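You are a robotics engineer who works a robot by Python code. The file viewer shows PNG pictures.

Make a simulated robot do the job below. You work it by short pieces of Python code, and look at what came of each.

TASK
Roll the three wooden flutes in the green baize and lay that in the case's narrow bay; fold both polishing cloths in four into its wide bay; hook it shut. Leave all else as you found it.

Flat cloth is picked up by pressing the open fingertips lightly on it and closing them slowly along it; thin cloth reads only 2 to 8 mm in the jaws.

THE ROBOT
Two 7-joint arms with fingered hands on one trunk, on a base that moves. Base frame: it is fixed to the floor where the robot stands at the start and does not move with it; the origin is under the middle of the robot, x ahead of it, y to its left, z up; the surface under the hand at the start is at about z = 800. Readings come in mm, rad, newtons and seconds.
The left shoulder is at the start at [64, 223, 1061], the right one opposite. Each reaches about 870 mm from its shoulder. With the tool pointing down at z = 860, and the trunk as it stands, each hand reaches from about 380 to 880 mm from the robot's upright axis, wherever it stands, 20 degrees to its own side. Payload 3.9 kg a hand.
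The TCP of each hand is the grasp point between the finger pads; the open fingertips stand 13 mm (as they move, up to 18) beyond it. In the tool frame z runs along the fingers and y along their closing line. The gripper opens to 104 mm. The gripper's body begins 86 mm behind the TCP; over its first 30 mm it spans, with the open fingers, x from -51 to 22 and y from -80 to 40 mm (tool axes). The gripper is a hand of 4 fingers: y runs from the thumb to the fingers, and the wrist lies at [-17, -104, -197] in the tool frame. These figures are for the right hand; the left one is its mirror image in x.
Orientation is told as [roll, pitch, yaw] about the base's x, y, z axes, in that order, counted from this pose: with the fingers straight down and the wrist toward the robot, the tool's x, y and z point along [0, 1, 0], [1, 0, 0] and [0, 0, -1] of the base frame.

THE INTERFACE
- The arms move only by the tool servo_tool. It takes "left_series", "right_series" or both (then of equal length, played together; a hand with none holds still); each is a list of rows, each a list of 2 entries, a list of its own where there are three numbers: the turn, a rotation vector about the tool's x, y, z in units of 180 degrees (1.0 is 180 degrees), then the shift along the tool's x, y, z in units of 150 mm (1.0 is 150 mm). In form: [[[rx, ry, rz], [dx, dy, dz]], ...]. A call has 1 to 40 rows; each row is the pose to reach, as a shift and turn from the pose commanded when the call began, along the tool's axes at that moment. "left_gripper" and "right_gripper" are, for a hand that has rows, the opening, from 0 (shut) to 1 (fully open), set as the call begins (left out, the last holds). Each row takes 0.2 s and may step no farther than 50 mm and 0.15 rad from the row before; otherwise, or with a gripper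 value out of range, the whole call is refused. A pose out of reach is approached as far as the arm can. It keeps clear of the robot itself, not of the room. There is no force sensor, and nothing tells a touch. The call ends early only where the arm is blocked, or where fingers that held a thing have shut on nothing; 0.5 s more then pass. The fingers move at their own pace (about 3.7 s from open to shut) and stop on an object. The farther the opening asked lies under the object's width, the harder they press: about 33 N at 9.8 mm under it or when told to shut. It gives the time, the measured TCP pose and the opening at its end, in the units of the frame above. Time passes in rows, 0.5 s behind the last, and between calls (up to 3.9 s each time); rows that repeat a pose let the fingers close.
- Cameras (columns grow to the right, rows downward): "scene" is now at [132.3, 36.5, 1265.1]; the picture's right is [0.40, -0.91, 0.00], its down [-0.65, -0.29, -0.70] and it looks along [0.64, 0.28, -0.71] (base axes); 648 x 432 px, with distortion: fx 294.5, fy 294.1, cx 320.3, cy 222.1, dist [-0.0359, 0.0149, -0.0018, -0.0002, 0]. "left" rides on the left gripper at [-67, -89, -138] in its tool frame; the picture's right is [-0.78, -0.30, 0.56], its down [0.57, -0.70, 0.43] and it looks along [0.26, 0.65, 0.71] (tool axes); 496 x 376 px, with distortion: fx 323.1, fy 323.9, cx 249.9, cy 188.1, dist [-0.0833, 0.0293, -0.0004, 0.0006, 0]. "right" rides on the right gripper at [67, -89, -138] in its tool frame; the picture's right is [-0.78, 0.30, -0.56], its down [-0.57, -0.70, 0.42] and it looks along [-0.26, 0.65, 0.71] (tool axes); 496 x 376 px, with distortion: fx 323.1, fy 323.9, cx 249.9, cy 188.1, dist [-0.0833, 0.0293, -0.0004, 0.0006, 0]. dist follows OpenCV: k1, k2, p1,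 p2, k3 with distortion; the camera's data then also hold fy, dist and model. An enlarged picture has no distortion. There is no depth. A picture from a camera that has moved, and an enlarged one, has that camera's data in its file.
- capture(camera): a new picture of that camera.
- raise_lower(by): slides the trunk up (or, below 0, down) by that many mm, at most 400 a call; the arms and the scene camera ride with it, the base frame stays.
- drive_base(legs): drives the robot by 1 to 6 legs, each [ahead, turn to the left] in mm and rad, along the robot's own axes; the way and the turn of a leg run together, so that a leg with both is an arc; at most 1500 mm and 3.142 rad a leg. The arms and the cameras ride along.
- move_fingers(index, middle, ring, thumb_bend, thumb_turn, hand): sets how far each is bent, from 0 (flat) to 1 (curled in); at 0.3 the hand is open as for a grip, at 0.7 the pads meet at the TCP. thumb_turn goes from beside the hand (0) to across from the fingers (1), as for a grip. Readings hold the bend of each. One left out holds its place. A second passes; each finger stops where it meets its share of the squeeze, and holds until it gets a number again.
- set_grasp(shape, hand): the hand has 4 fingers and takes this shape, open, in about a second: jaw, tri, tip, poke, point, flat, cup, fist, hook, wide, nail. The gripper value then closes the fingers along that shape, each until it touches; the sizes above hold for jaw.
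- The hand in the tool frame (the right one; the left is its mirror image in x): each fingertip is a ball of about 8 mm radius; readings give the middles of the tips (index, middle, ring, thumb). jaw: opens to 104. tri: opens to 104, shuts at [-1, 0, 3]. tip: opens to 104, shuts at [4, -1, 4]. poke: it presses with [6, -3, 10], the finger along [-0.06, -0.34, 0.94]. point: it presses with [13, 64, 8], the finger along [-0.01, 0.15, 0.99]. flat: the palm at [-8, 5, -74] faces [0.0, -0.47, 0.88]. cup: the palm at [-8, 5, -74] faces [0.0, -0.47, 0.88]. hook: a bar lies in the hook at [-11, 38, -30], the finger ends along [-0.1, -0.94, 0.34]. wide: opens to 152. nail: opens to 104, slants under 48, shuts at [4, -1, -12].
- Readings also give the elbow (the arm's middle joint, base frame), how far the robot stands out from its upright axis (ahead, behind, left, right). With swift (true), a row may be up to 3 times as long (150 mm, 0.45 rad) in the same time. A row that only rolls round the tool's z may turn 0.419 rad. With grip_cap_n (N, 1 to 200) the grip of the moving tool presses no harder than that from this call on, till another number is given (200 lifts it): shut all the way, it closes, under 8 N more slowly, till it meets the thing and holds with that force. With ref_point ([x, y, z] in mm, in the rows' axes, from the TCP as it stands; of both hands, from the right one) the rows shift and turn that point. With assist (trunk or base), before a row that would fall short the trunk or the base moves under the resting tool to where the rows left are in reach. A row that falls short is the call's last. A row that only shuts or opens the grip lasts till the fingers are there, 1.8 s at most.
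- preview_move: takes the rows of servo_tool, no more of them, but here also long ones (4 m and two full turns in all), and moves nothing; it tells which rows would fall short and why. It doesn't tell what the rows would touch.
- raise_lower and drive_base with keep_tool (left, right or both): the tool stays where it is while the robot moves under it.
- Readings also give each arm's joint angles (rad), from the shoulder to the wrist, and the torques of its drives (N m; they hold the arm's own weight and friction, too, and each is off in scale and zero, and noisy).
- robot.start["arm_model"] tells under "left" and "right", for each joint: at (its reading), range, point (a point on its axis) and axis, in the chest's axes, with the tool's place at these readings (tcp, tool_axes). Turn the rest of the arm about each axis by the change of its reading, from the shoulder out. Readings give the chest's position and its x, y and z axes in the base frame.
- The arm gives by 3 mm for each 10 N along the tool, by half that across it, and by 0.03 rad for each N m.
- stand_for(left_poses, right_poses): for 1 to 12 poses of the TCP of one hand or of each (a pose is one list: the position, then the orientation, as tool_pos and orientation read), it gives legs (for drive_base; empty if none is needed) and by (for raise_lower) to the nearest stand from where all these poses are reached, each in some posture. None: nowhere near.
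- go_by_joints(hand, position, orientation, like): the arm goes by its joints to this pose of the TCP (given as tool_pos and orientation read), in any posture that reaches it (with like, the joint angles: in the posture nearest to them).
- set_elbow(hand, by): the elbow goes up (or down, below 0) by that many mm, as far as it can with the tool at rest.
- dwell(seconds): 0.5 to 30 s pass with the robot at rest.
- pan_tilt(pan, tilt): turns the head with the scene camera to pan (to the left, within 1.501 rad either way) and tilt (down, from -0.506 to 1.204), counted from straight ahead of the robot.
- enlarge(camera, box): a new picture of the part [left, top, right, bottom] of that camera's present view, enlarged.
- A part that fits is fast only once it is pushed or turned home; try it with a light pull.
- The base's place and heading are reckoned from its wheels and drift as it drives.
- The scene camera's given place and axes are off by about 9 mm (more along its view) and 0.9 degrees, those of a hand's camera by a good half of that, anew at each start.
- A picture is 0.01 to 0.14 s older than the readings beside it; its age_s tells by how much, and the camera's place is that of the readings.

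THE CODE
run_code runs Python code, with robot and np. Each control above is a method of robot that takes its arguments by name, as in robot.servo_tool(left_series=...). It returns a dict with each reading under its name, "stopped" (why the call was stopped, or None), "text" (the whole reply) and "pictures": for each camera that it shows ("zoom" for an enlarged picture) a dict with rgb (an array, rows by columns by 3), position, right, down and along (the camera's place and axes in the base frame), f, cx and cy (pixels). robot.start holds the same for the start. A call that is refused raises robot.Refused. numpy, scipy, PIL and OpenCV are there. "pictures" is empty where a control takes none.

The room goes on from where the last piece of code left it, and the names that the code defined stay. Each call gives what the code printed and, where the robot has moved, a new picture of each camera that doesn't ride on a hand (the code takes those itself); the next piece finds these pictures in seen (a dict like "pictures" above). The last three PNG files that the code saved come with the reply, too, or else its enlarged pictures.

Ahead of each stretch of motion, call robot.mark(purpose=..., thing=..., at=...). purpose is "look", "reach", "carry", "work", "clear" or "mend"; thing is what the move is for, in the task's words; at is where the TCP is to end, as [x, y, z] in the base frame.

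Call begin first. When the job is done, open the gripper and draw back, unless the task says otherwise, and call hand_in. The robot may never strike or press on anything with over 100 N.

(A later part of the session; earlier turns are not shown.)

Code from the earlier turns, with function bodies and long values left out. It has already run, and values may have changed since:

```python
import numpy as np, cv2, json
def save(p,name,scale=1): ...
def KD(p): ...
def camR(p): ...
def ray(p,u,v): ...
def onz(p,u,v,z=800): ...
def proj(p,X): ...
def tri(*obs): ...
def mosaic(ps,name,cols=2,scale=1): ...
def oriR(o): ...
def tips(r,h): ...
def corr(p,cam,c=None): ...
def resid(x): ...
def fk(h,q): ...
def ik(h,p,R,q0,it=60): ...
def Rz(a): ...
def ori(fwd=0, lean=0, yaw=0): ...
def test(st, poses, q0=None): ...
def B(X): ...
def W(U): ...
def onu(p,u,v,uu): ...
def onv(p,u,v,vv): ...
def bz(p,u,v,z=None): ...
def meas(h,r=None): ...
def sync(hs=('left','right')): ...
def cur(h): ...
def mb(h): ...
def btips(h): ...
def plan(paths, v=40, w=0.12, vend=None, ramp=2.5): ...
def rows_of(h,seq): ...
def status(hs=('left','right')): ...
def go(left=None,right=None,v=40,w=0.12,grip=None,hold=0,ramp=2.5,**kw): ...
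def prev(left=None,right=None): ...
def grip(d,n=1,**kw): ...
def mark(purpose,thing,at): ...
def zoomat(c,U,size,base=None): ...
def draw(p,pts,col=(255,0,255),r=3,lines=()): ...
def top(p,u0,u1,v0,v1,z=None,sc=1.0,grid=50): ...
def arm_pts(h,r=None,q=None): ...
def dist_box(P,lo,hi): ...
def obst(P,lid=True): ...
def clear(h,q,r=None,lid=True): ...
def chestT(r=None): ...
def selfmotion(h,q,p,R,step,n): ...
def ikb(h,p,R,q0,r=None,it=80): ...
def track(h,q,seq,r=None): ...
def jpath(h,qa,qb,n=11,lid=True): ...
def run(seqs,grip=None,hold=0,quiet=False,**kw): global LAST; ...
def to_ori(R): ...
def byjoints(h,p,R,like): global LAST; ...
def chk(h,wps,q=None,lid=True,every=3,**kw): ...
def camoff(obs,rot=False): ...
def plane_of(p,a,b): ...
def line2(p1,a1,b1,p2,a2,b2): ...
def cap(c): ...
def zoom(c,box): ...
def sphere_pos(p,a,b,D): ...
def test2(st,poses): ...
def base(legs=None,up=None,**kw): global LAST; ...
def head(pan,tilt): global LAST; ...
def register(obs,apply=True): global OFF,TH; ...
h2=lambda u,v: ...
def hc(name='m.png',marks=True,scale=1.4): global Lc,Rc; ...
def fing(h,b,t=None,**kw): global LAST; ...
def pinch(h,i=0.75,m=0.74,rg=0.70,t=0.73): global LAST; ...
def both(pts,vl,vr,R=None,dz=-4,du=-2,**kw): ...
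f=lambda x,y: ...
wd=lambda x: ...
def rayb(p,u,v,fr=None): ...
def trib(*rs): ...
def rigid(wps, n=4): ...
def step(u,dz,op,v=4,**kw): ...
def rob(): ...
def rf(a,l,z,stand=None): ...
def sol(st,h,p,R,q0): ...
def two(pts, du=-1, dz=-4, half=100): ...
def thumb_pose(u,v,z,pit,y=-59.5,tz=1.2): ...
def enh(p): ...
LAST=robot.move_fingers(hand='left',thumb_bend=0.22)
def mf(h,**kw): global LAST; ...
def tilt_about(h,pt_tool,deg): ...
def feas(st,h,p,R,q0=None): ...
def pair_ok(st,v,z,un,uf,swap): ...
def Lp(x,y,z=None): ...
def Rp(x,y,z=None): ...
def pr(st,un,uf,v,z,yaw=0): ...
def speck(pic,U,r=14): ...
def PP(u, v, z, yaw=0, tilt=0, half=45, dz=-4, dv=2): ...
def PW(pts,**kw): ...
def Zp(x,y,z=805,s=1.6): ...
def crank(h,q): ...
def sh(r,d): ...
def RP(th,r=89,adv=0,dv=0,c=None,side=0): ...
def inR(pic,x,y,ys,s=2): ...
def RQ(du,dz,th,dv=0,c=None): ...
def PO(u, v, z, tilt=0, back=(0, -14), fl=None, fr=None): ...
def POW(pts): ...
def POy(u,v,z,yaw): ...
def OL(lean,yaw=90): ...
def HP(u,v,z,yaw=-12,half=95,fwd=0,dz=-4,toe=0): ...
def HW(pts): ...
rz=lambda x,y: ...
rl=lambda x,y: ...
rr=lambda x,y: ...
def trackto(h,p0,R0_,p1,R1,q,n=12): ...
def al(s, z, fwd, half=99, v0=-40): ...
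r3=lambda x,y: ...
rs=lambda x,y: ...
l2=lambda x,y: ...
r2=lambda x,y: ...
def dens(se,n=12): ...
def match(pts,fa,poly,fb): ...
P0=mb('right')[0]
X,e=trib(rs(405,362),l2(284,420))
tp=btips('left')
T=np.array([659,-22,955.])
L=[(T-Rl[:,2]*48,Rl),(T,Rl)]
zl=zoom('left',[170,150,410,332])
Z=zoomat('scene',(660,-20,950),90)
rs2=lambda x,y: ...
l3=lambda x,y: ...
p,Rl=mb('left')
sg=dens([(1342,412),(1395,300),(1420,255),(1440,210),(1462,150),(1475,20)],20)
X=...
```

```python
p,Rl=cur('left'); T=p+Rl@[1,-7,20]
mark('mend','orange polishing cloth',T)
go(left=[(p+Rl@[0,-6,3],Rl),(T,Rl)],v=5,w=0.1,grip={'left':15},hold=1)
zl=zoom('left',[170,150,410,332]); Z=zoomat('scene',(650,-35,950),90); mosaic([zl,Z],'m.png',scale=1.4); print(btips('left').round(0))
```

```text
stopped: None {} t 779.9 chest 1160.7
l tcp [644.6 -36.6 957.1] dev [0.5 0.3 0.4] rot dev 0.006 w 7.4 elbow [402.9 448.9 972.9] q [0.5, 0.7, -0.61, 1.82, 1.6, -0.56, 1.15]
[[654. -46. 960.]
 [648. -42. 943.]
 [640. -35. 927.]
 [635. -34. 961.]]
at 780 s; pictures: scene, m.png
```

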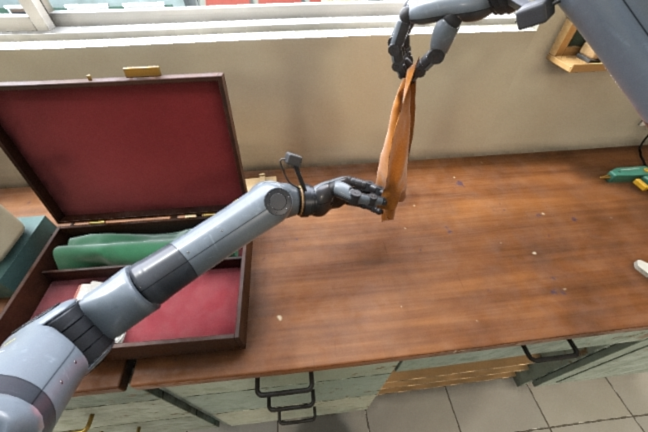

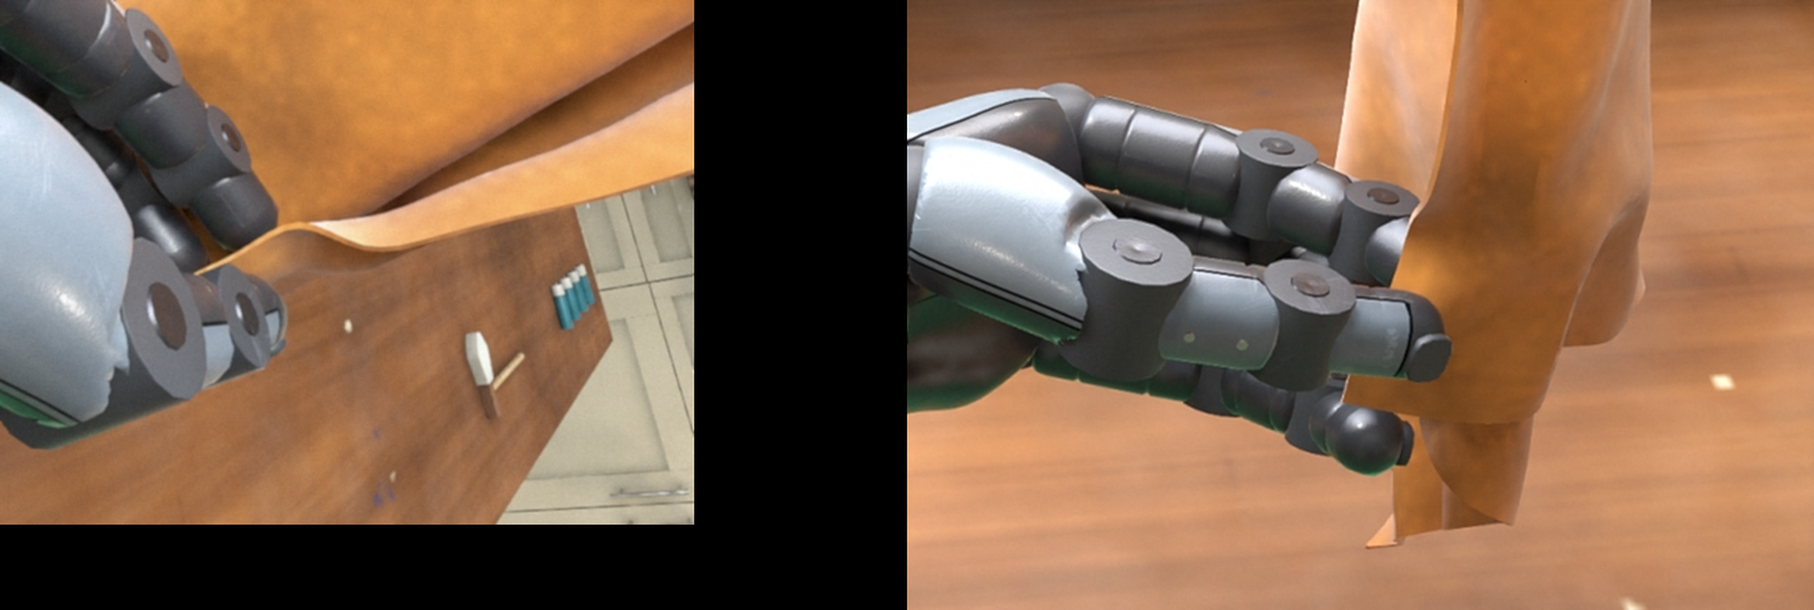

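```python
p,Rl=mb('left')
sg=dens([(1343,403),(1395,275),(1403,240),(1412,215),(1430,188),(1445,120),(1456,20)],20)
for pt in [(197,273),(240,250),(275,230),(300,225),(385,250),(500,228)]:
    best=min(((trib(l3(*pt),rs2(*s)),s) for s in sg),key=lambda a:a[0][1][0]); X=best[0][0]; print(pt,X.round(0),best[0][1],best[1].round(0),'tool',(Rl.T@(X-p)).round(0))
for pt in [(1343,403),(1420,418),(1500,421),(1395,275),(1403,240)]:
    o,d=rs2(*pt)
    for y in (-4,2):
        t=(y-Rl[:,1]@(o-p))/(Rl[:,1]@d); print(pt,(Rl.T@(o+t*d-p)).round(0))
print([(proj(Z,W(t))[0]*1.4+[907.2,0]).round(0).tolist() for t in btips('left')], LAST['left_fingertips'])
```

```text
(197, 273) [645. -38. 954.] [0.3, 0.3] [1381.  309.] tool [3. 2. 1.]
(240, 250) [647. -40. 963.] [0.1, 0.1] [1396.  269.] tool [-7.  2.  2.]
(275, 230) [649. -41. 970.] [0.1, 0.1] [1406.  232.] tool [-15.   1.   2.]
(300, 225) [649. -42. 975.] [0.0, 0.0] [1414.  212.] tool [-19.  -1.   3.]
(385, 250) [642. -41. 991.] [0.1, 0.1] [1432.  177.] tool [-31. -13.   5.]
(500, 228) [ 641.  -40. 1012.] [0.1, 0.1] [1448.   94.] tool [-50. -21.   5.]
(1343, 403) [21. -4. -2.]
(1343, 403) [24.  2. -2.]
(1420, 418) [21. -4. 13.]
(1420, 418) [23.  2. 13.]
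(1500, 421) [17. -4. 28.]
(1500, 421) [20.  2. 28.]
(1395, 275) [-7. -4.  2.]
(1395, 275) [-5.  2.  2.]
(1403, 240) [-15.  -4.   2.]
(1403, 240) [-13.   2.   2.]
[[1416.0, 254.0], [1391.0, 337.0], [1352.0, 424.0], [1379.0, 321.0]] [[-7.2, 10.6, 4.3], [11.1, 10.8, 3.4], [29.9, 6.6, 0.1], [0.1, -10.7, 1.6]]
at 780 s; pictures: none, as the robot has not moved
```

```python
zr=zoom('right',[0,160,200,312]); save(zr,'r.png',2.2); Lc=cap('left'); save(Lc,'m.png',2.0)
```

```text
at 780 s; pictures: r.png, m.png
```

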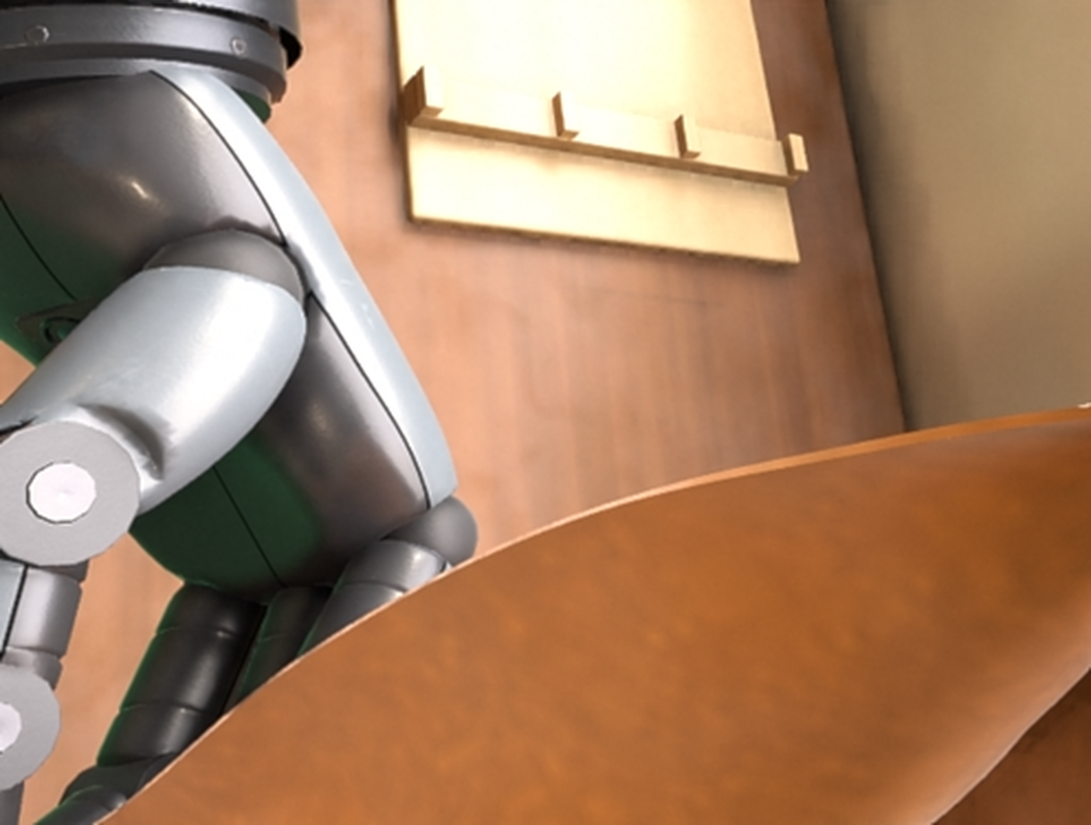

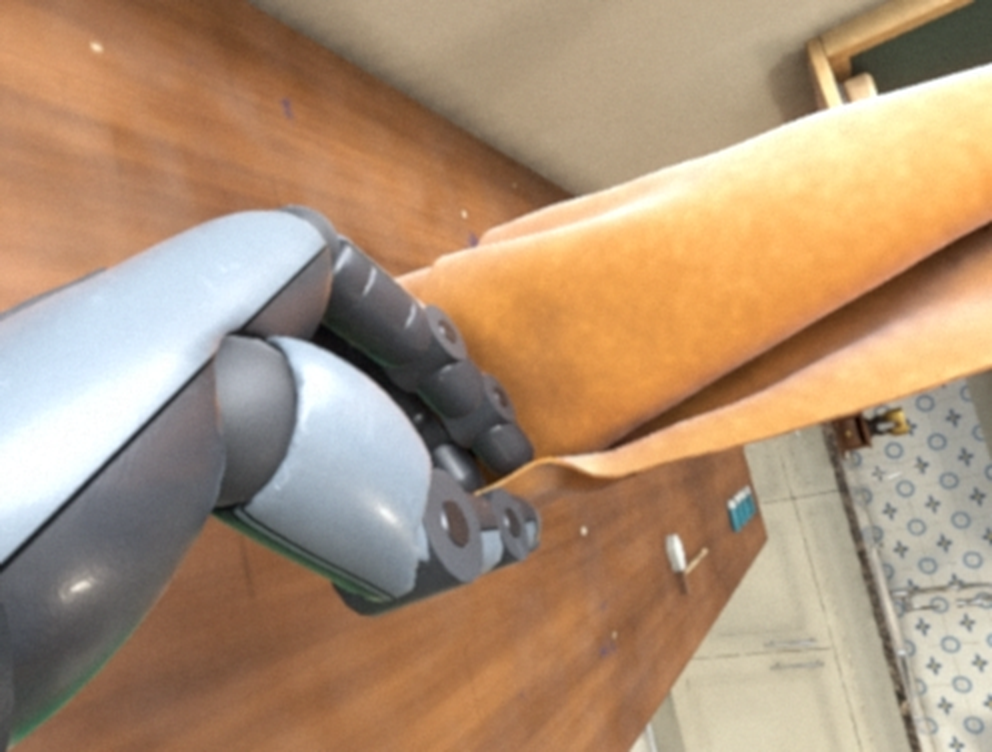

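```python
mf('left',thumb_bend=0.57)
p,Rl=cur('left'); T=p+Rl@[0,-24,10]
mark('mend','orange polishing cloth',T)
go(left=[(T,ori(-22,-90,-14))],v=5,w=0.05,hold=2)
zl=zoom('left',[170,150,410,332]); Z=zoomat('scene',(630,-35,950),90); mosaic([zl,Z],'m.png',scale=1.4); print(btips('left').round(0))
```

```text
None 23.1 [[-7.2, 10.6, 4.3], [11.1, 10.8, 3.4], [29.9, 6.6, 0.1], [3.0, -26.8, 3.4]] [0.69, 0.68, 0.71, 0.6, 1.0] [0.5 0.4 0.3]
stopped: None {} t 783.1 chest 1159.7
l tcp [620.4 -36.2 966.6] dev [0.7 0.  0.9] rot dev 0.007 w 23.1 elbow [352.3 451.3 934. ] q [0.3, 0.62, -0.63, 2.04, 0.86, -0.49, 1.72]
[[631. -43. 969.]
 [625. -41. 952.]
 [616. -35. 936.]
 [594. -33. 974.]]
at 785 s; pictures: scene, m.png
```

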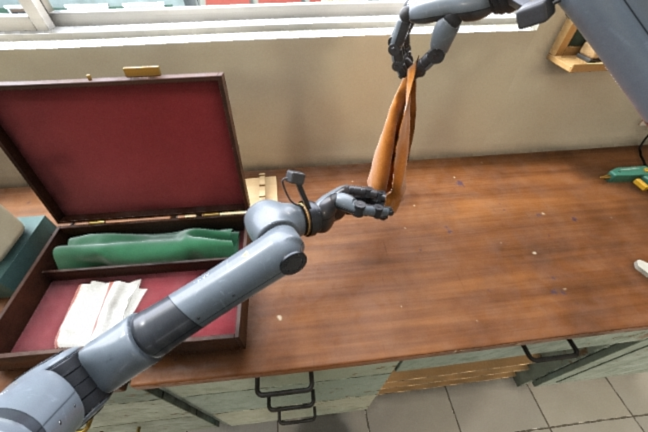

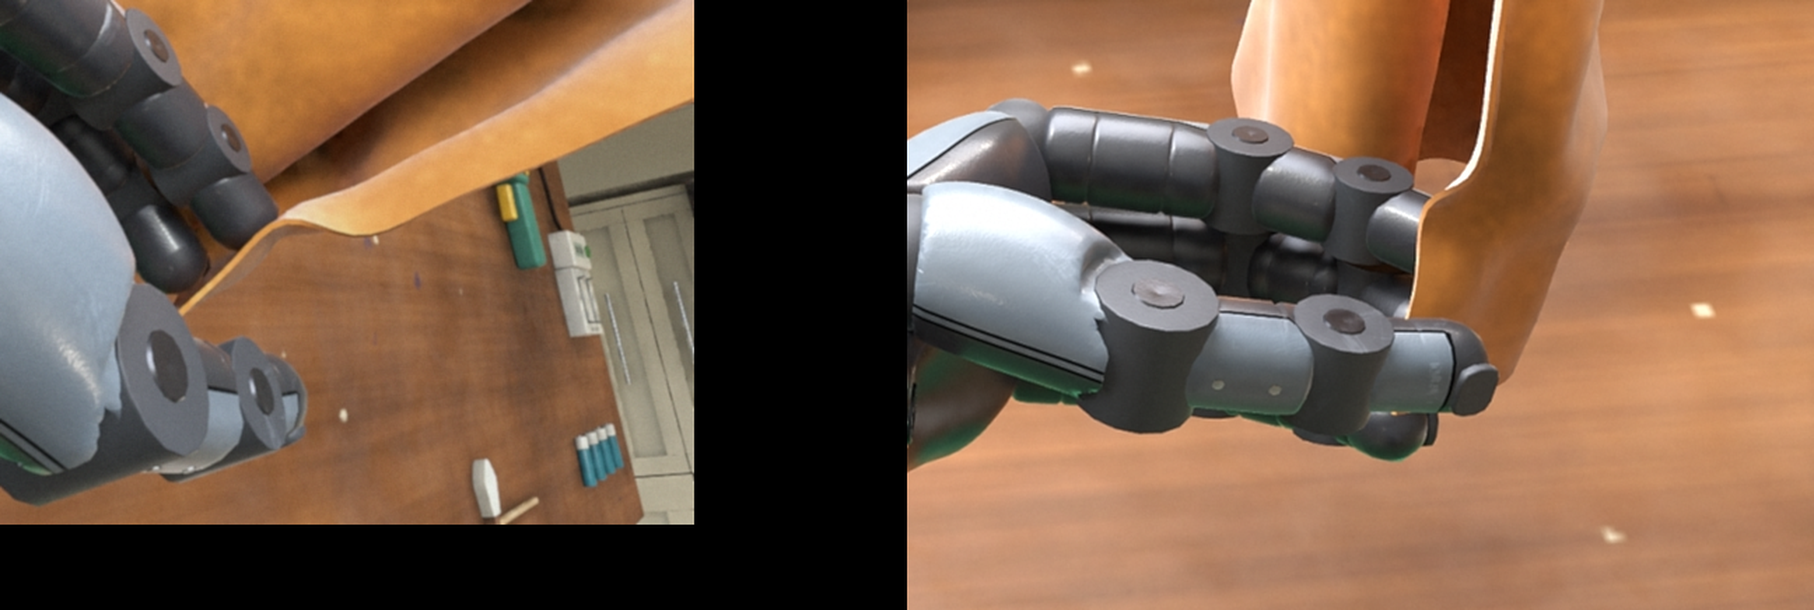

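```python
p,Rl=cur('left')
up=np.array([0,0,1.]); fz=Rl[:,2]
wp=[(p+up*14+fz*3,Rl),(p-up*4+fz*8,Rl),(p+up*14+fz*13,Rl),(p-up*2+fz*18,Rl)]
mark('mend','orange polishing cloth',wp[-1][0])
go(left=wp,v=8,w=0.05,hold=1,ramp=1.5)
zl=zoom('left',[170,150,410,332]); Z=zoomat('scene',(630,-45,950),90); mosaic([zl,Z],'m.png',scale=1.4); print(btips('left').round(0))
```

```text
stopped: None {} t 787.6 chest 1160.2
l tcp [616.  -53.6 964.3] dev [0.6 0.  0.6] rot dev 0.007 w 23.1 elbow [350.6 436.1 926.2] q [0.31, 0.56, -0.65, 2.01, 0.77, -0.5, 1.77]
[[627. -61. 967.]
 [621. -58. 950.]
 [611. -53. 934.]
 [590. -51. 971.]]
at 789 s; pictures: scene, m.png
```

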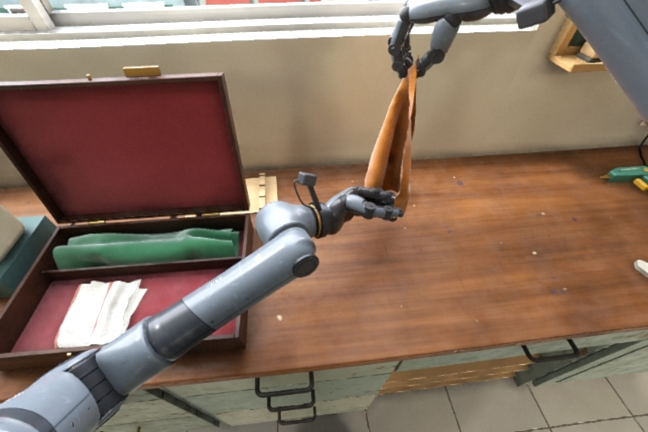

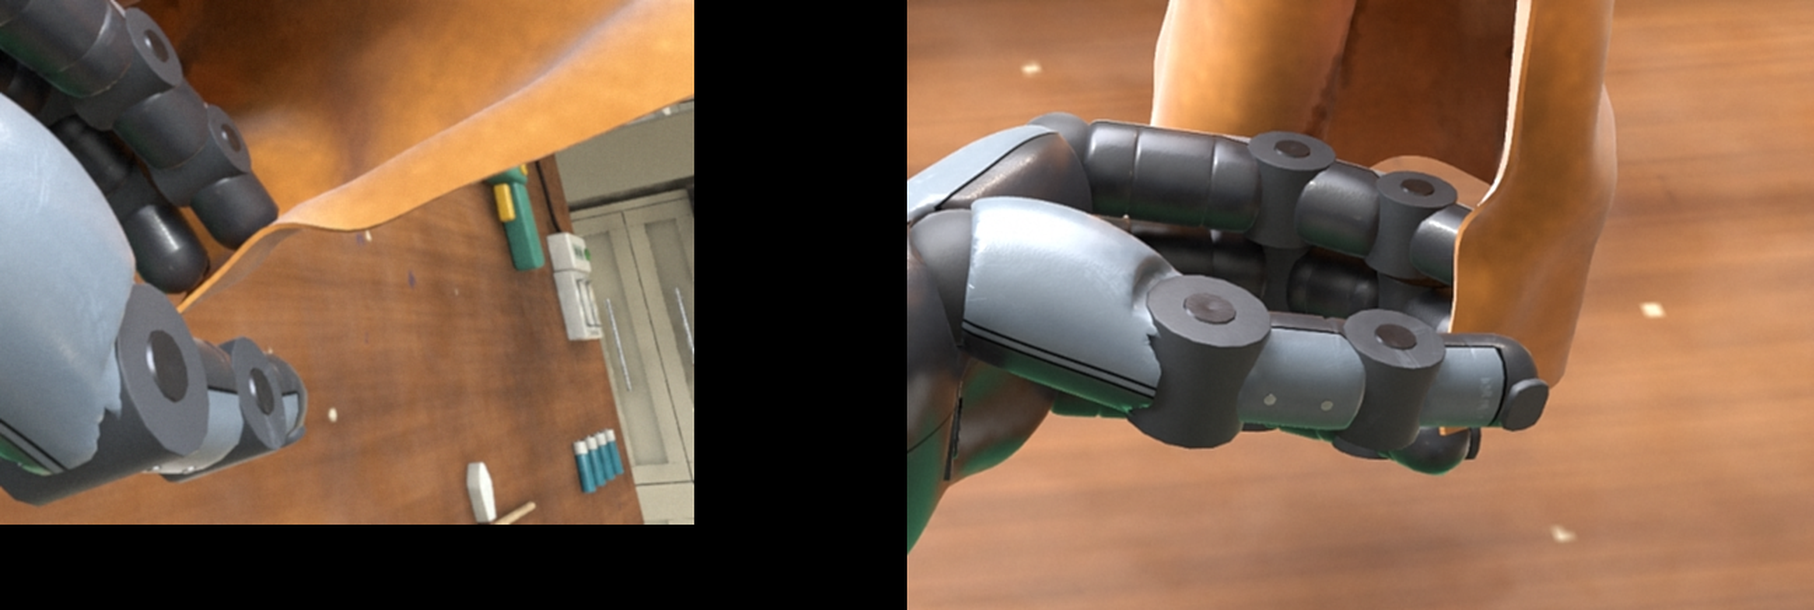

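```python
mf('left',index=0.88,middle=0.62,ring=0.62,thumb_bend=0.52)
zl=zoom('left',[150,140,390,322]); Z=zoomat('scene',(620,-45,955),80); mosaic([zl,Z],'m.png',scale=1.4); print(btips('left').round(0))
```

```text
None 12.2 [[-6.2, -11.0, -13.2], [10.8, 18.2, 3.7], [31.5, 18.6, 0.6], [3.7, -32.2, 2.1]] [0.8, 0.62, 0.62, 0.6, 1.0] [0.5 0.2 0.7]
[[611. -39. 974.]
 [627. -60. 948.]
 [621. -55. 928.]
 [585. -48. 973.]]
at 792 s; pictures: scene, m.png
```

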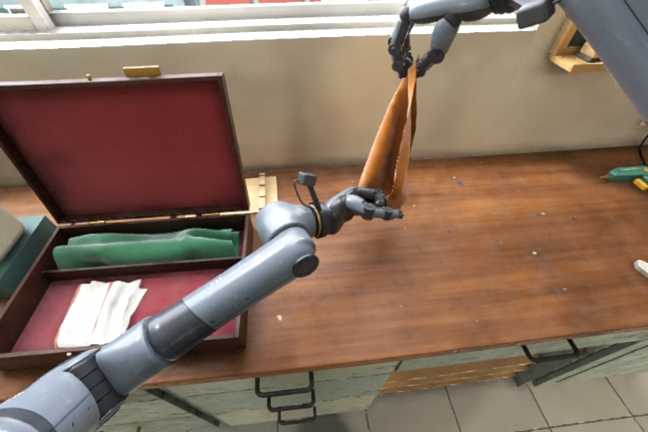

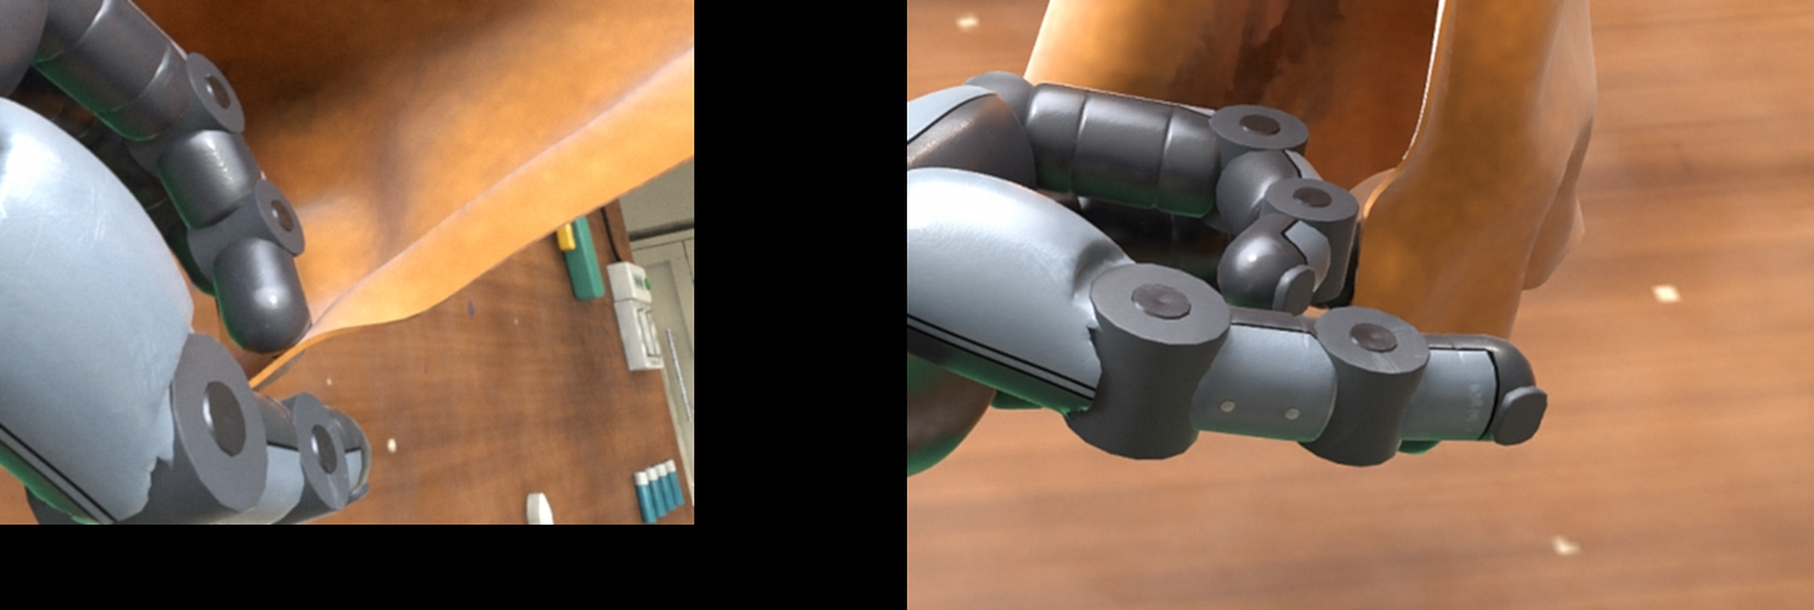

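```python
p,Rl=mb('left')
sg=dens([(1352,310),(1358,260),(1365,215),(1385,185),(1407,160),(1425,110),(1440,10)],20)
for pt in [(252,388),(275,365),(300,345),(345,330),(410,317),(500,262)]:
    best=min(((trib(l3(*pt),rs2(*s)),s) for s in sg),key=lambda a:a[0][1][0]); X=best[0][0]; print(pt,X.round(0),best[0][1],best[1].round(0),'tool',(Rl.T@(X-p)).round(0))
for pt in [(1352,310),(1358,260),(1365,215)]:
    o,d=rs2(*pt)
    for y in (0,6,12):
        t=(y-Rl[:,1]@(o-p))/(Rl[:,1]@d); X=o+t*d; print(pt,(Rl.T@(X-p)).round(0),(proj(zl,W(X))[0]*1.4).round(0))
print([(proj(Z,W(t))[0]*1.4+[907.2,0]).round(0).tolist() for t in btips('left')],[(proj(zl,W(t))[0]*1.4).round(0).tolist() for t in btips('left')])
r=robot.capture(camera='left'); print(r['left_fingertips'],r['left_bend']) if 'left_fingertips' in r else None
```

```text
(252, 388) [600. -35. 973.] [1.5, 1.5] [1352.  310.] tool [ -1. -22. -15.]
(275, 365) [602. -36. 976.] [0.1, 0.1] [1354.  297.] tool [ -4. -20. -14.]
(300, 345) [605. -36. 981.] [0.1, 0.1] [1357.  265.] tool [-10. -20. -14.]
(345, 330) [606. -36. 990.] [0.1, 0.1] [1364.  222.] tool [-18. -22. -15.]
(410, 317) [606. -39. 999.] [0.0, 0.0] [1395.  173.] tool [-28. -25. -11.]
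(500, 262) [ 612.  -44. 1014.] [0.1, 0.1] [1430.   78.] tool [-44. -24.  -8.]
(1352, 310) [  7.   0. -11.] [204. 303.]
(1352, 310) [  9.   6. -11.] [189. 285.]
(1352, 310) [ 12.  12. -10.] [175. 269.]
(1358, 260) [ -3.   0. -12.] [241. 276.]
(1358, 260) [ -0.   6. -11.] [225. 258.]
(1358, 260) [  2.  12. -10.] [210. 242.]
(1365, 215) [-11.   0. -12.] [276. 251.]
(1365, 215) [ -8.   6. -11.] [259. 234.]
(1365, 215) [ -6.  12. -10.] [243. 217.]
[[1357.0, 265.0], [1428.0, 299.0], [1392.0, 403.0], [1455.0, 382.0]] [[270.0, 313.0], [213.0, 264.0], [130.0, 310.0], [312.0, 474.0]]
at 792 s; pictures: none, as the robot has not moved
```

```python
mf('left',middle=0.77)
zl=zoom('left',[150,140,390,322]); Z=zoomat('scene',(620,-45,955),80); mosaic([zl,Z],'m.png',scale=1.4); print(btips('left').round(0))
```

```text
None 24.6 [[-5.7, -14.7, -33.5], [9.9, -5.3, -9.3], [31.5, 18.6, 0.6], [3.6, -31.2, 2.3]] [0.88, 0.77, 0.62, 0.6, 1.0] [0.5 0.2 0.7]
[[613. -18. 975.]
 [610. -42. 957.]
 [621. -55. 928.]
 [586. -48. 973.]]
at 794 s; pictures: scene, m.png
```

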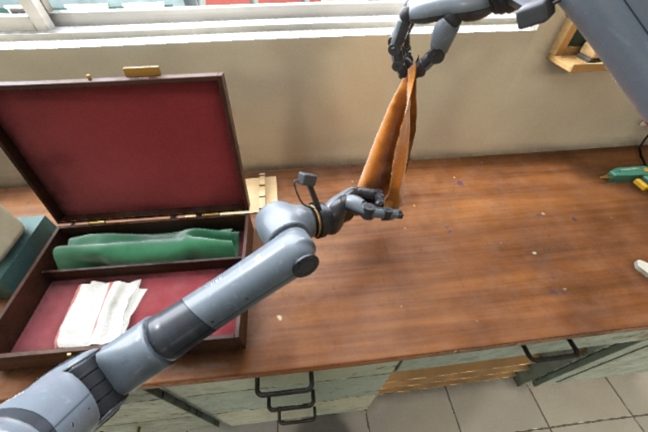

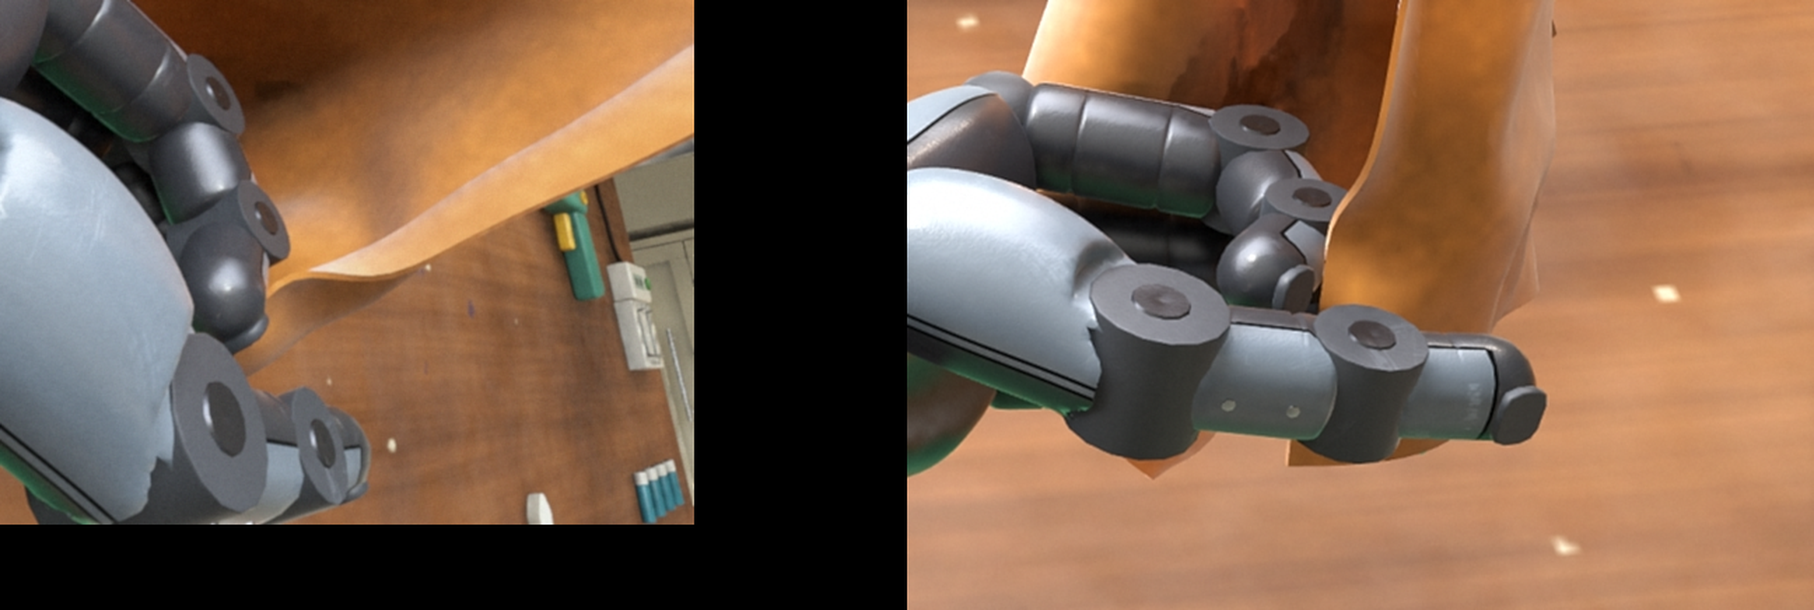

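```python
p,Rl=mb('left')
sg=dens([(1290,465),(1322,305),(1326,255),(1332,222),(1355,195),(1375,155),(1388,90),(1398,10)],20)
for pt in [(268,297),(290,281),(320,275),(380,278),(430,260),(550,205)]:
    best=min(((trib(l3(*pt),rs2(*s)),s) for s in sg),key=lambda a:a[0][1][0]); X=best[0][0]; print(pt,X.round(0),best[0][1],best[1].round(0),'tool',(Rl.T@(X-p)).round(0))
for pt in [(1290,465),(1400,460),(1322,305)]:
    o,d=rs2(*pt)
    for y in (-20,-14,-8):
        t=(y-Rl[:,1]@(o-p))/(Rl[:,1]@d); X=o+t*d; print(pt,(Rl.T@(X-p)).round(0),(proj(zl,W(X))[0]*1.4).round(0))
print([(proj(Z,W(t))[0]*1.4+[907.2,0]).round(0).tolist() for t in btips('left')],[(proj(zl,W(t))[0]*1.4).round(0).tolist() for t in btips('left')])
```

```text
(268, 297) [613. -34. 978.] [0.0, 0.0] [1328.  245.] tool [-10. -12. -18.]
(290, 281) [615. -35. 981.] [0.0, 0.0] [1334.  219.] tool [-14. -11. -18.]
(320, 275) [615. -37. 986.] [0.0, 0.0] [1354.  196.] tool [-18. -12. -16.]
(380, 278) [613. -38. 996.] [0.1, 0.1] [1372.  161.] tool [-27. -18. -14.]
(430, 260) [ 614.  -38. 1005.] [0.1, 0.1] [1383.  114.] tool [-36. -20. -14.]
(550, 205) [ 617.  -38. 1024.] [0.5, 0.5] [1398.   10.] tool [-55. -24. -15.]
(1290, 465) [ 27. -20. -20.] [109. 451.]
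(1290, 465) [ 30. -14. -19.] [ 94. 427.]
(1290, 465) [ 33.  -8. -19.] [ 80. 406.]
(1400, 460) [ 24. -20.  -2.] [189. 460.]
(1400, 460) [ 27. -14.  -1.] [173. 439.]
(1400, 460) [30. -8. -1.] [159. 418.]
(1322, 305) [ -2. -20. -19.] [246. 363.]
(1322, 305) [  0. -14. -18.] [228. 340.]
(1322, 305) [  3.  -8. -17.] [210. 319.]
[[1232.0, 265.0], [1364.0, 342.0], [1392.0, 403.0], [1455.0, 379.0]] [[197.0, 297.0], [204.0, 340.0], [130.0, 310.0], [312.0, 468.0]]
at 794 s; pictures: none, as the robot has not moved
```

```python
mf('left',middle=0.835)
zl=zoom('left',[150,140,390,322]); Z=zoomat('scene',(620,-45,955),80); mosaic([zl,Z],'m.png',scale=1.4); print(btips('left').round(0))
```

```text
None 24.6 [[-5.7, -14.7, -33.5], [10.6, -12.6, -22.1], [31.5, 18.6, 0.6], [3.6, -31.2, 2.3]] [0.88, 0.83, 0.62, 0.6, 1.0] [0.5 0.2 0.7]
[[613. -18. 975.]
 [606. -28. 959.]
 [621. -55. 928.]
 [586. -48. 973.]]
at 797 s; pictures: scene, m.png
```

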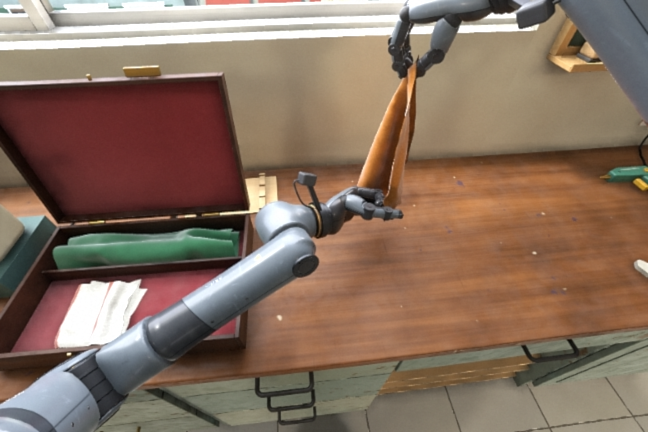

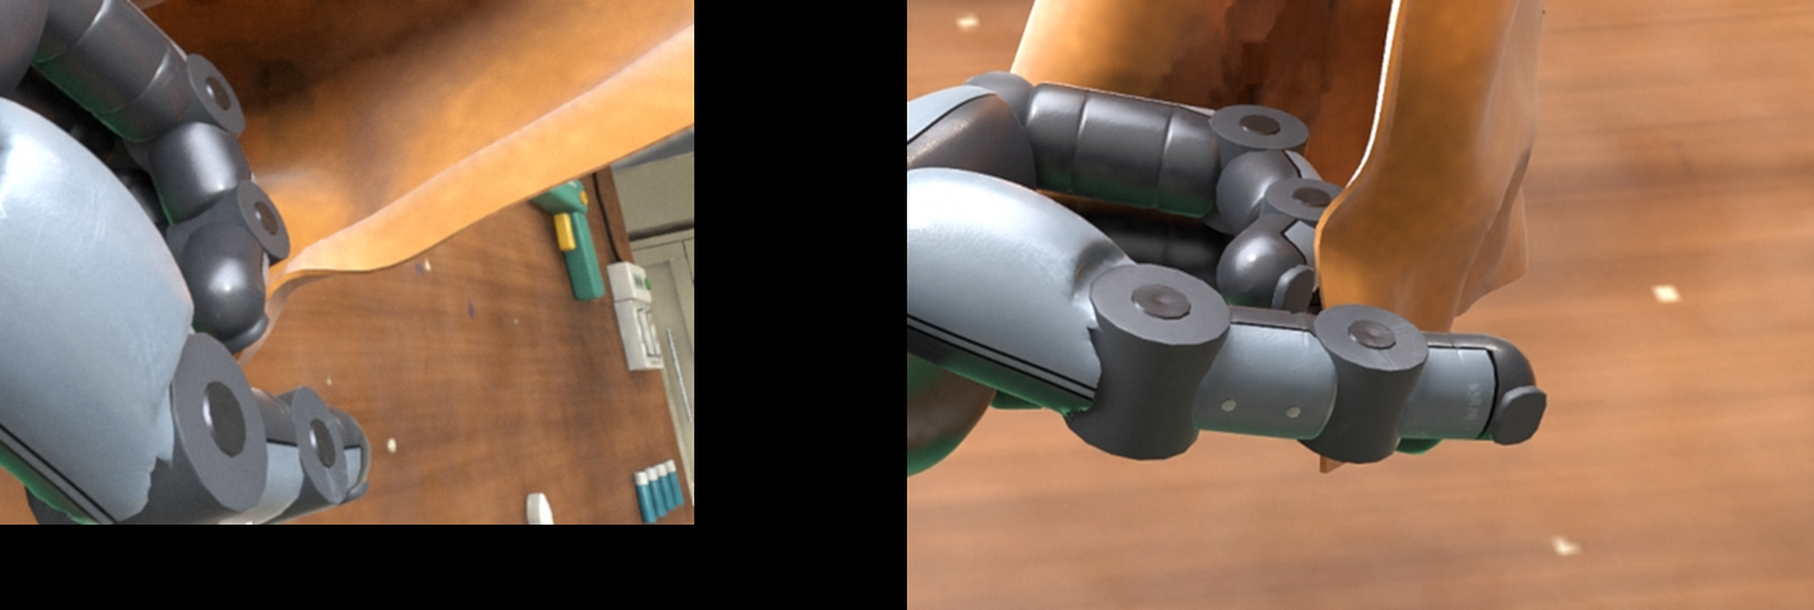

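```python
p,Rl=cur('left')
def about(h,pt_tool,R2,shift=(0,0,0)):
    p,R=cur(h); c=p+R@np.array(pt_tool,float); return (c-R2@np.array(pt_tool,float)+np.array(shift,float),R2)
mf('left',thumb_bend=0.42,ring=0.6)
wp=[about('left',[-8,-12,-19],ori(-30,-90,-14),(4,0,15))]
mark('mend','orange polishing cloth',wp[-1][0])
go(left=wp,v=8,w=0.05,hold=1)
zl=zoom('left',[130,140,390,337]); Z=zoomat('scene',(620,-45,960),80); mosaic([zl,Z],'m.png',scale=1.4); print(btips('left').round(0))
```

```text
None 31.6 [[-5.7, -14.7, -33.5], [10.6, -12.6, -22.1], [31.1, 20.7, -0.2], [5.0, -44.3, 1.9]] [0.88, 0.83, 0.6, 0.49, 1.0] [0.5 0.2 0.7]
stopped: None {} t 799.7 chest 1160.2
l tcp [617.7 -53.1 978.1] dev [0.  0.1 0.4] rot dev 0.001 w 31.6 elbow [362.6 433.4 932.8] q [0.35, 0.57, -0.62, 2.04, 0.83, -0.64, 1.88]
[[616. -18. 990.]
 [607. -28. 975.]
 [620. -54. 941.]
 [578. -45. 996.]]
at 800 s; pictures: scene, m.png
```

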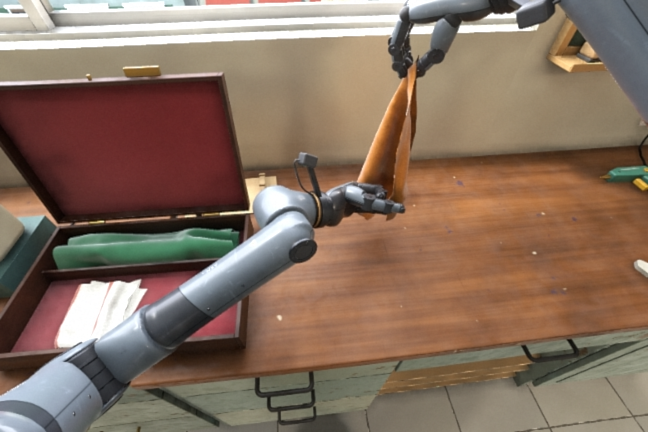

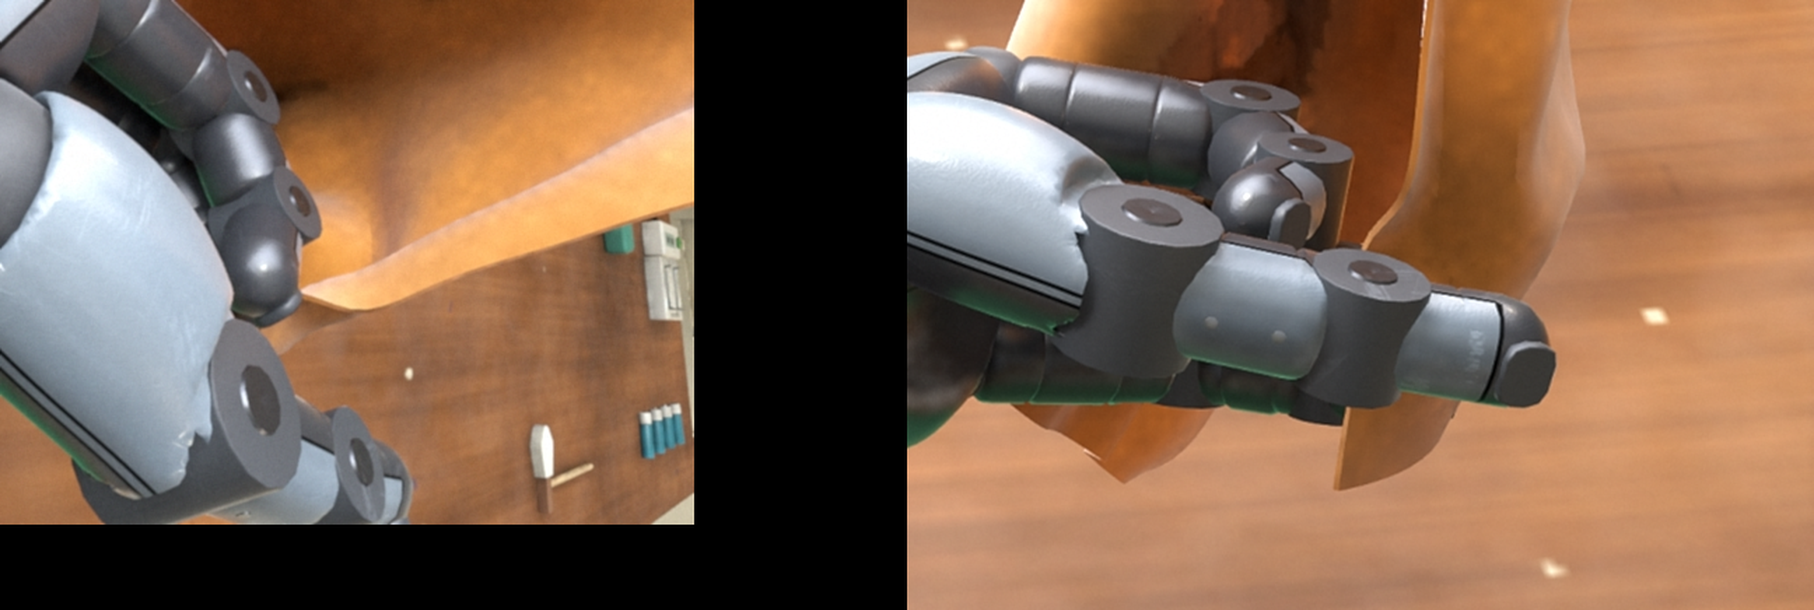

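```python
mf('left',ring=0.78)
zl=zoom('left',[130,140,390,337]); Z=zoomat('scene',(620,-45,960),80); mosaic([zl,Z],'m.png',scale=1.4); print(btips('left').round(0))
print([(proj(Z,W(t))[0]*1.4+[907.2,0]).round(0).tolist() for t in btips('left')],[(proj(zl,W(t))[0]*1.4).round(0).tolist() for t in btips('left')])
```

```text
None 31.6 [[-5.7, -14.7, -33.5], [10.6, -12.6, -22.1], [29.4, -6.8, -14.6], [5.0, -44.3, 1.9]] [0.88, 0.83, 0.78, 0.49, 1.0] [-0.1  0.2  0.3]
[[616. -18. 990.]
 [607. -28. 975.]
 [601. -34. 956.]
 [577. -45. 996.]]
[[1229.0, 205.0], [1286.0, 306.0], [1314.0, 411.0], [1465.0, 339.0]] [[238.0, 273.0], [207.0, 330.0], [155.0, 364.0], [360.0, 504.0]]
at 802 s; pictures: scene, m.png
```

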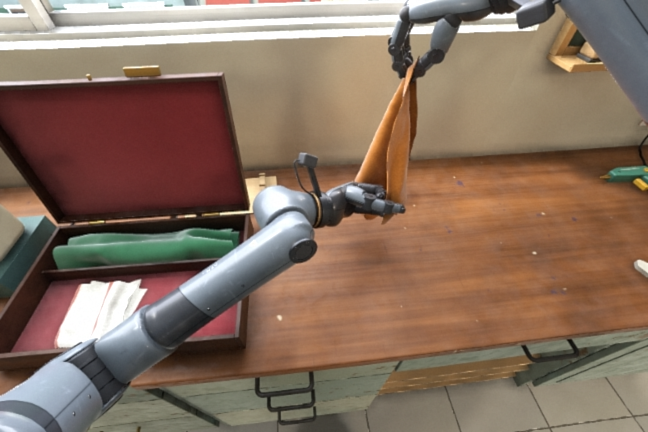

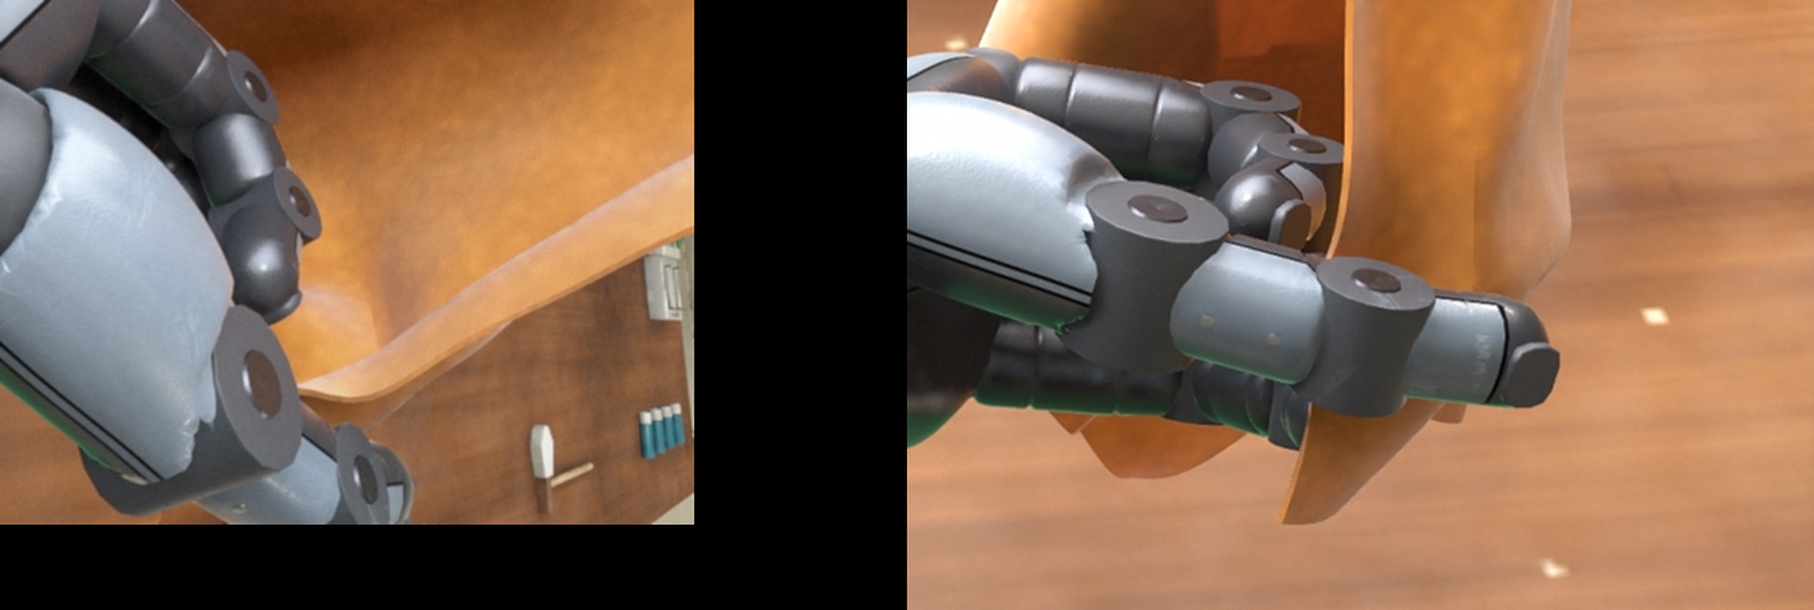

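```python
mf('left',index=0.71,middle=0.71)
zl=zoom('left',[130,140,390,337]); Z=zoomat('scene',(620,-45,960),80); mosaic([zl,Z],'m.png',scale=1.4); print(btips('left').round(0))
print([(proj(Z,W(t))[0]*1.4+[907.2,0]).round(0).tolist() for t in btips('left')],[(proj(zl,W(t))[0]*1.4).round(0).tolist() for t in btips('left')])
```

```text
None 24.8 [[-6.0, -9.8, -13.0], [10.8, 4.1, 0.1], [29.0, -8.5, -14.8], [5.0, -44.3, 1.9]] [0.8, 0.72, 0.78, 0.49, 1.0] [-0.1  0.2  0.3]
[[615. -39. 988.]
 [616. -53. 967.]
 [600. -33. 957.]
 [577. -45. 996.]]
[[1356.0, 208.0], [1413.0, 294.0], [1314.0, 411.0], [1465.0, 339.0]] [[303.0, 284.0], [258.0, 290.0], [158.0, 370.0], [360.0, 504.0]]
at 807 s; pictures: scene, m.png
```

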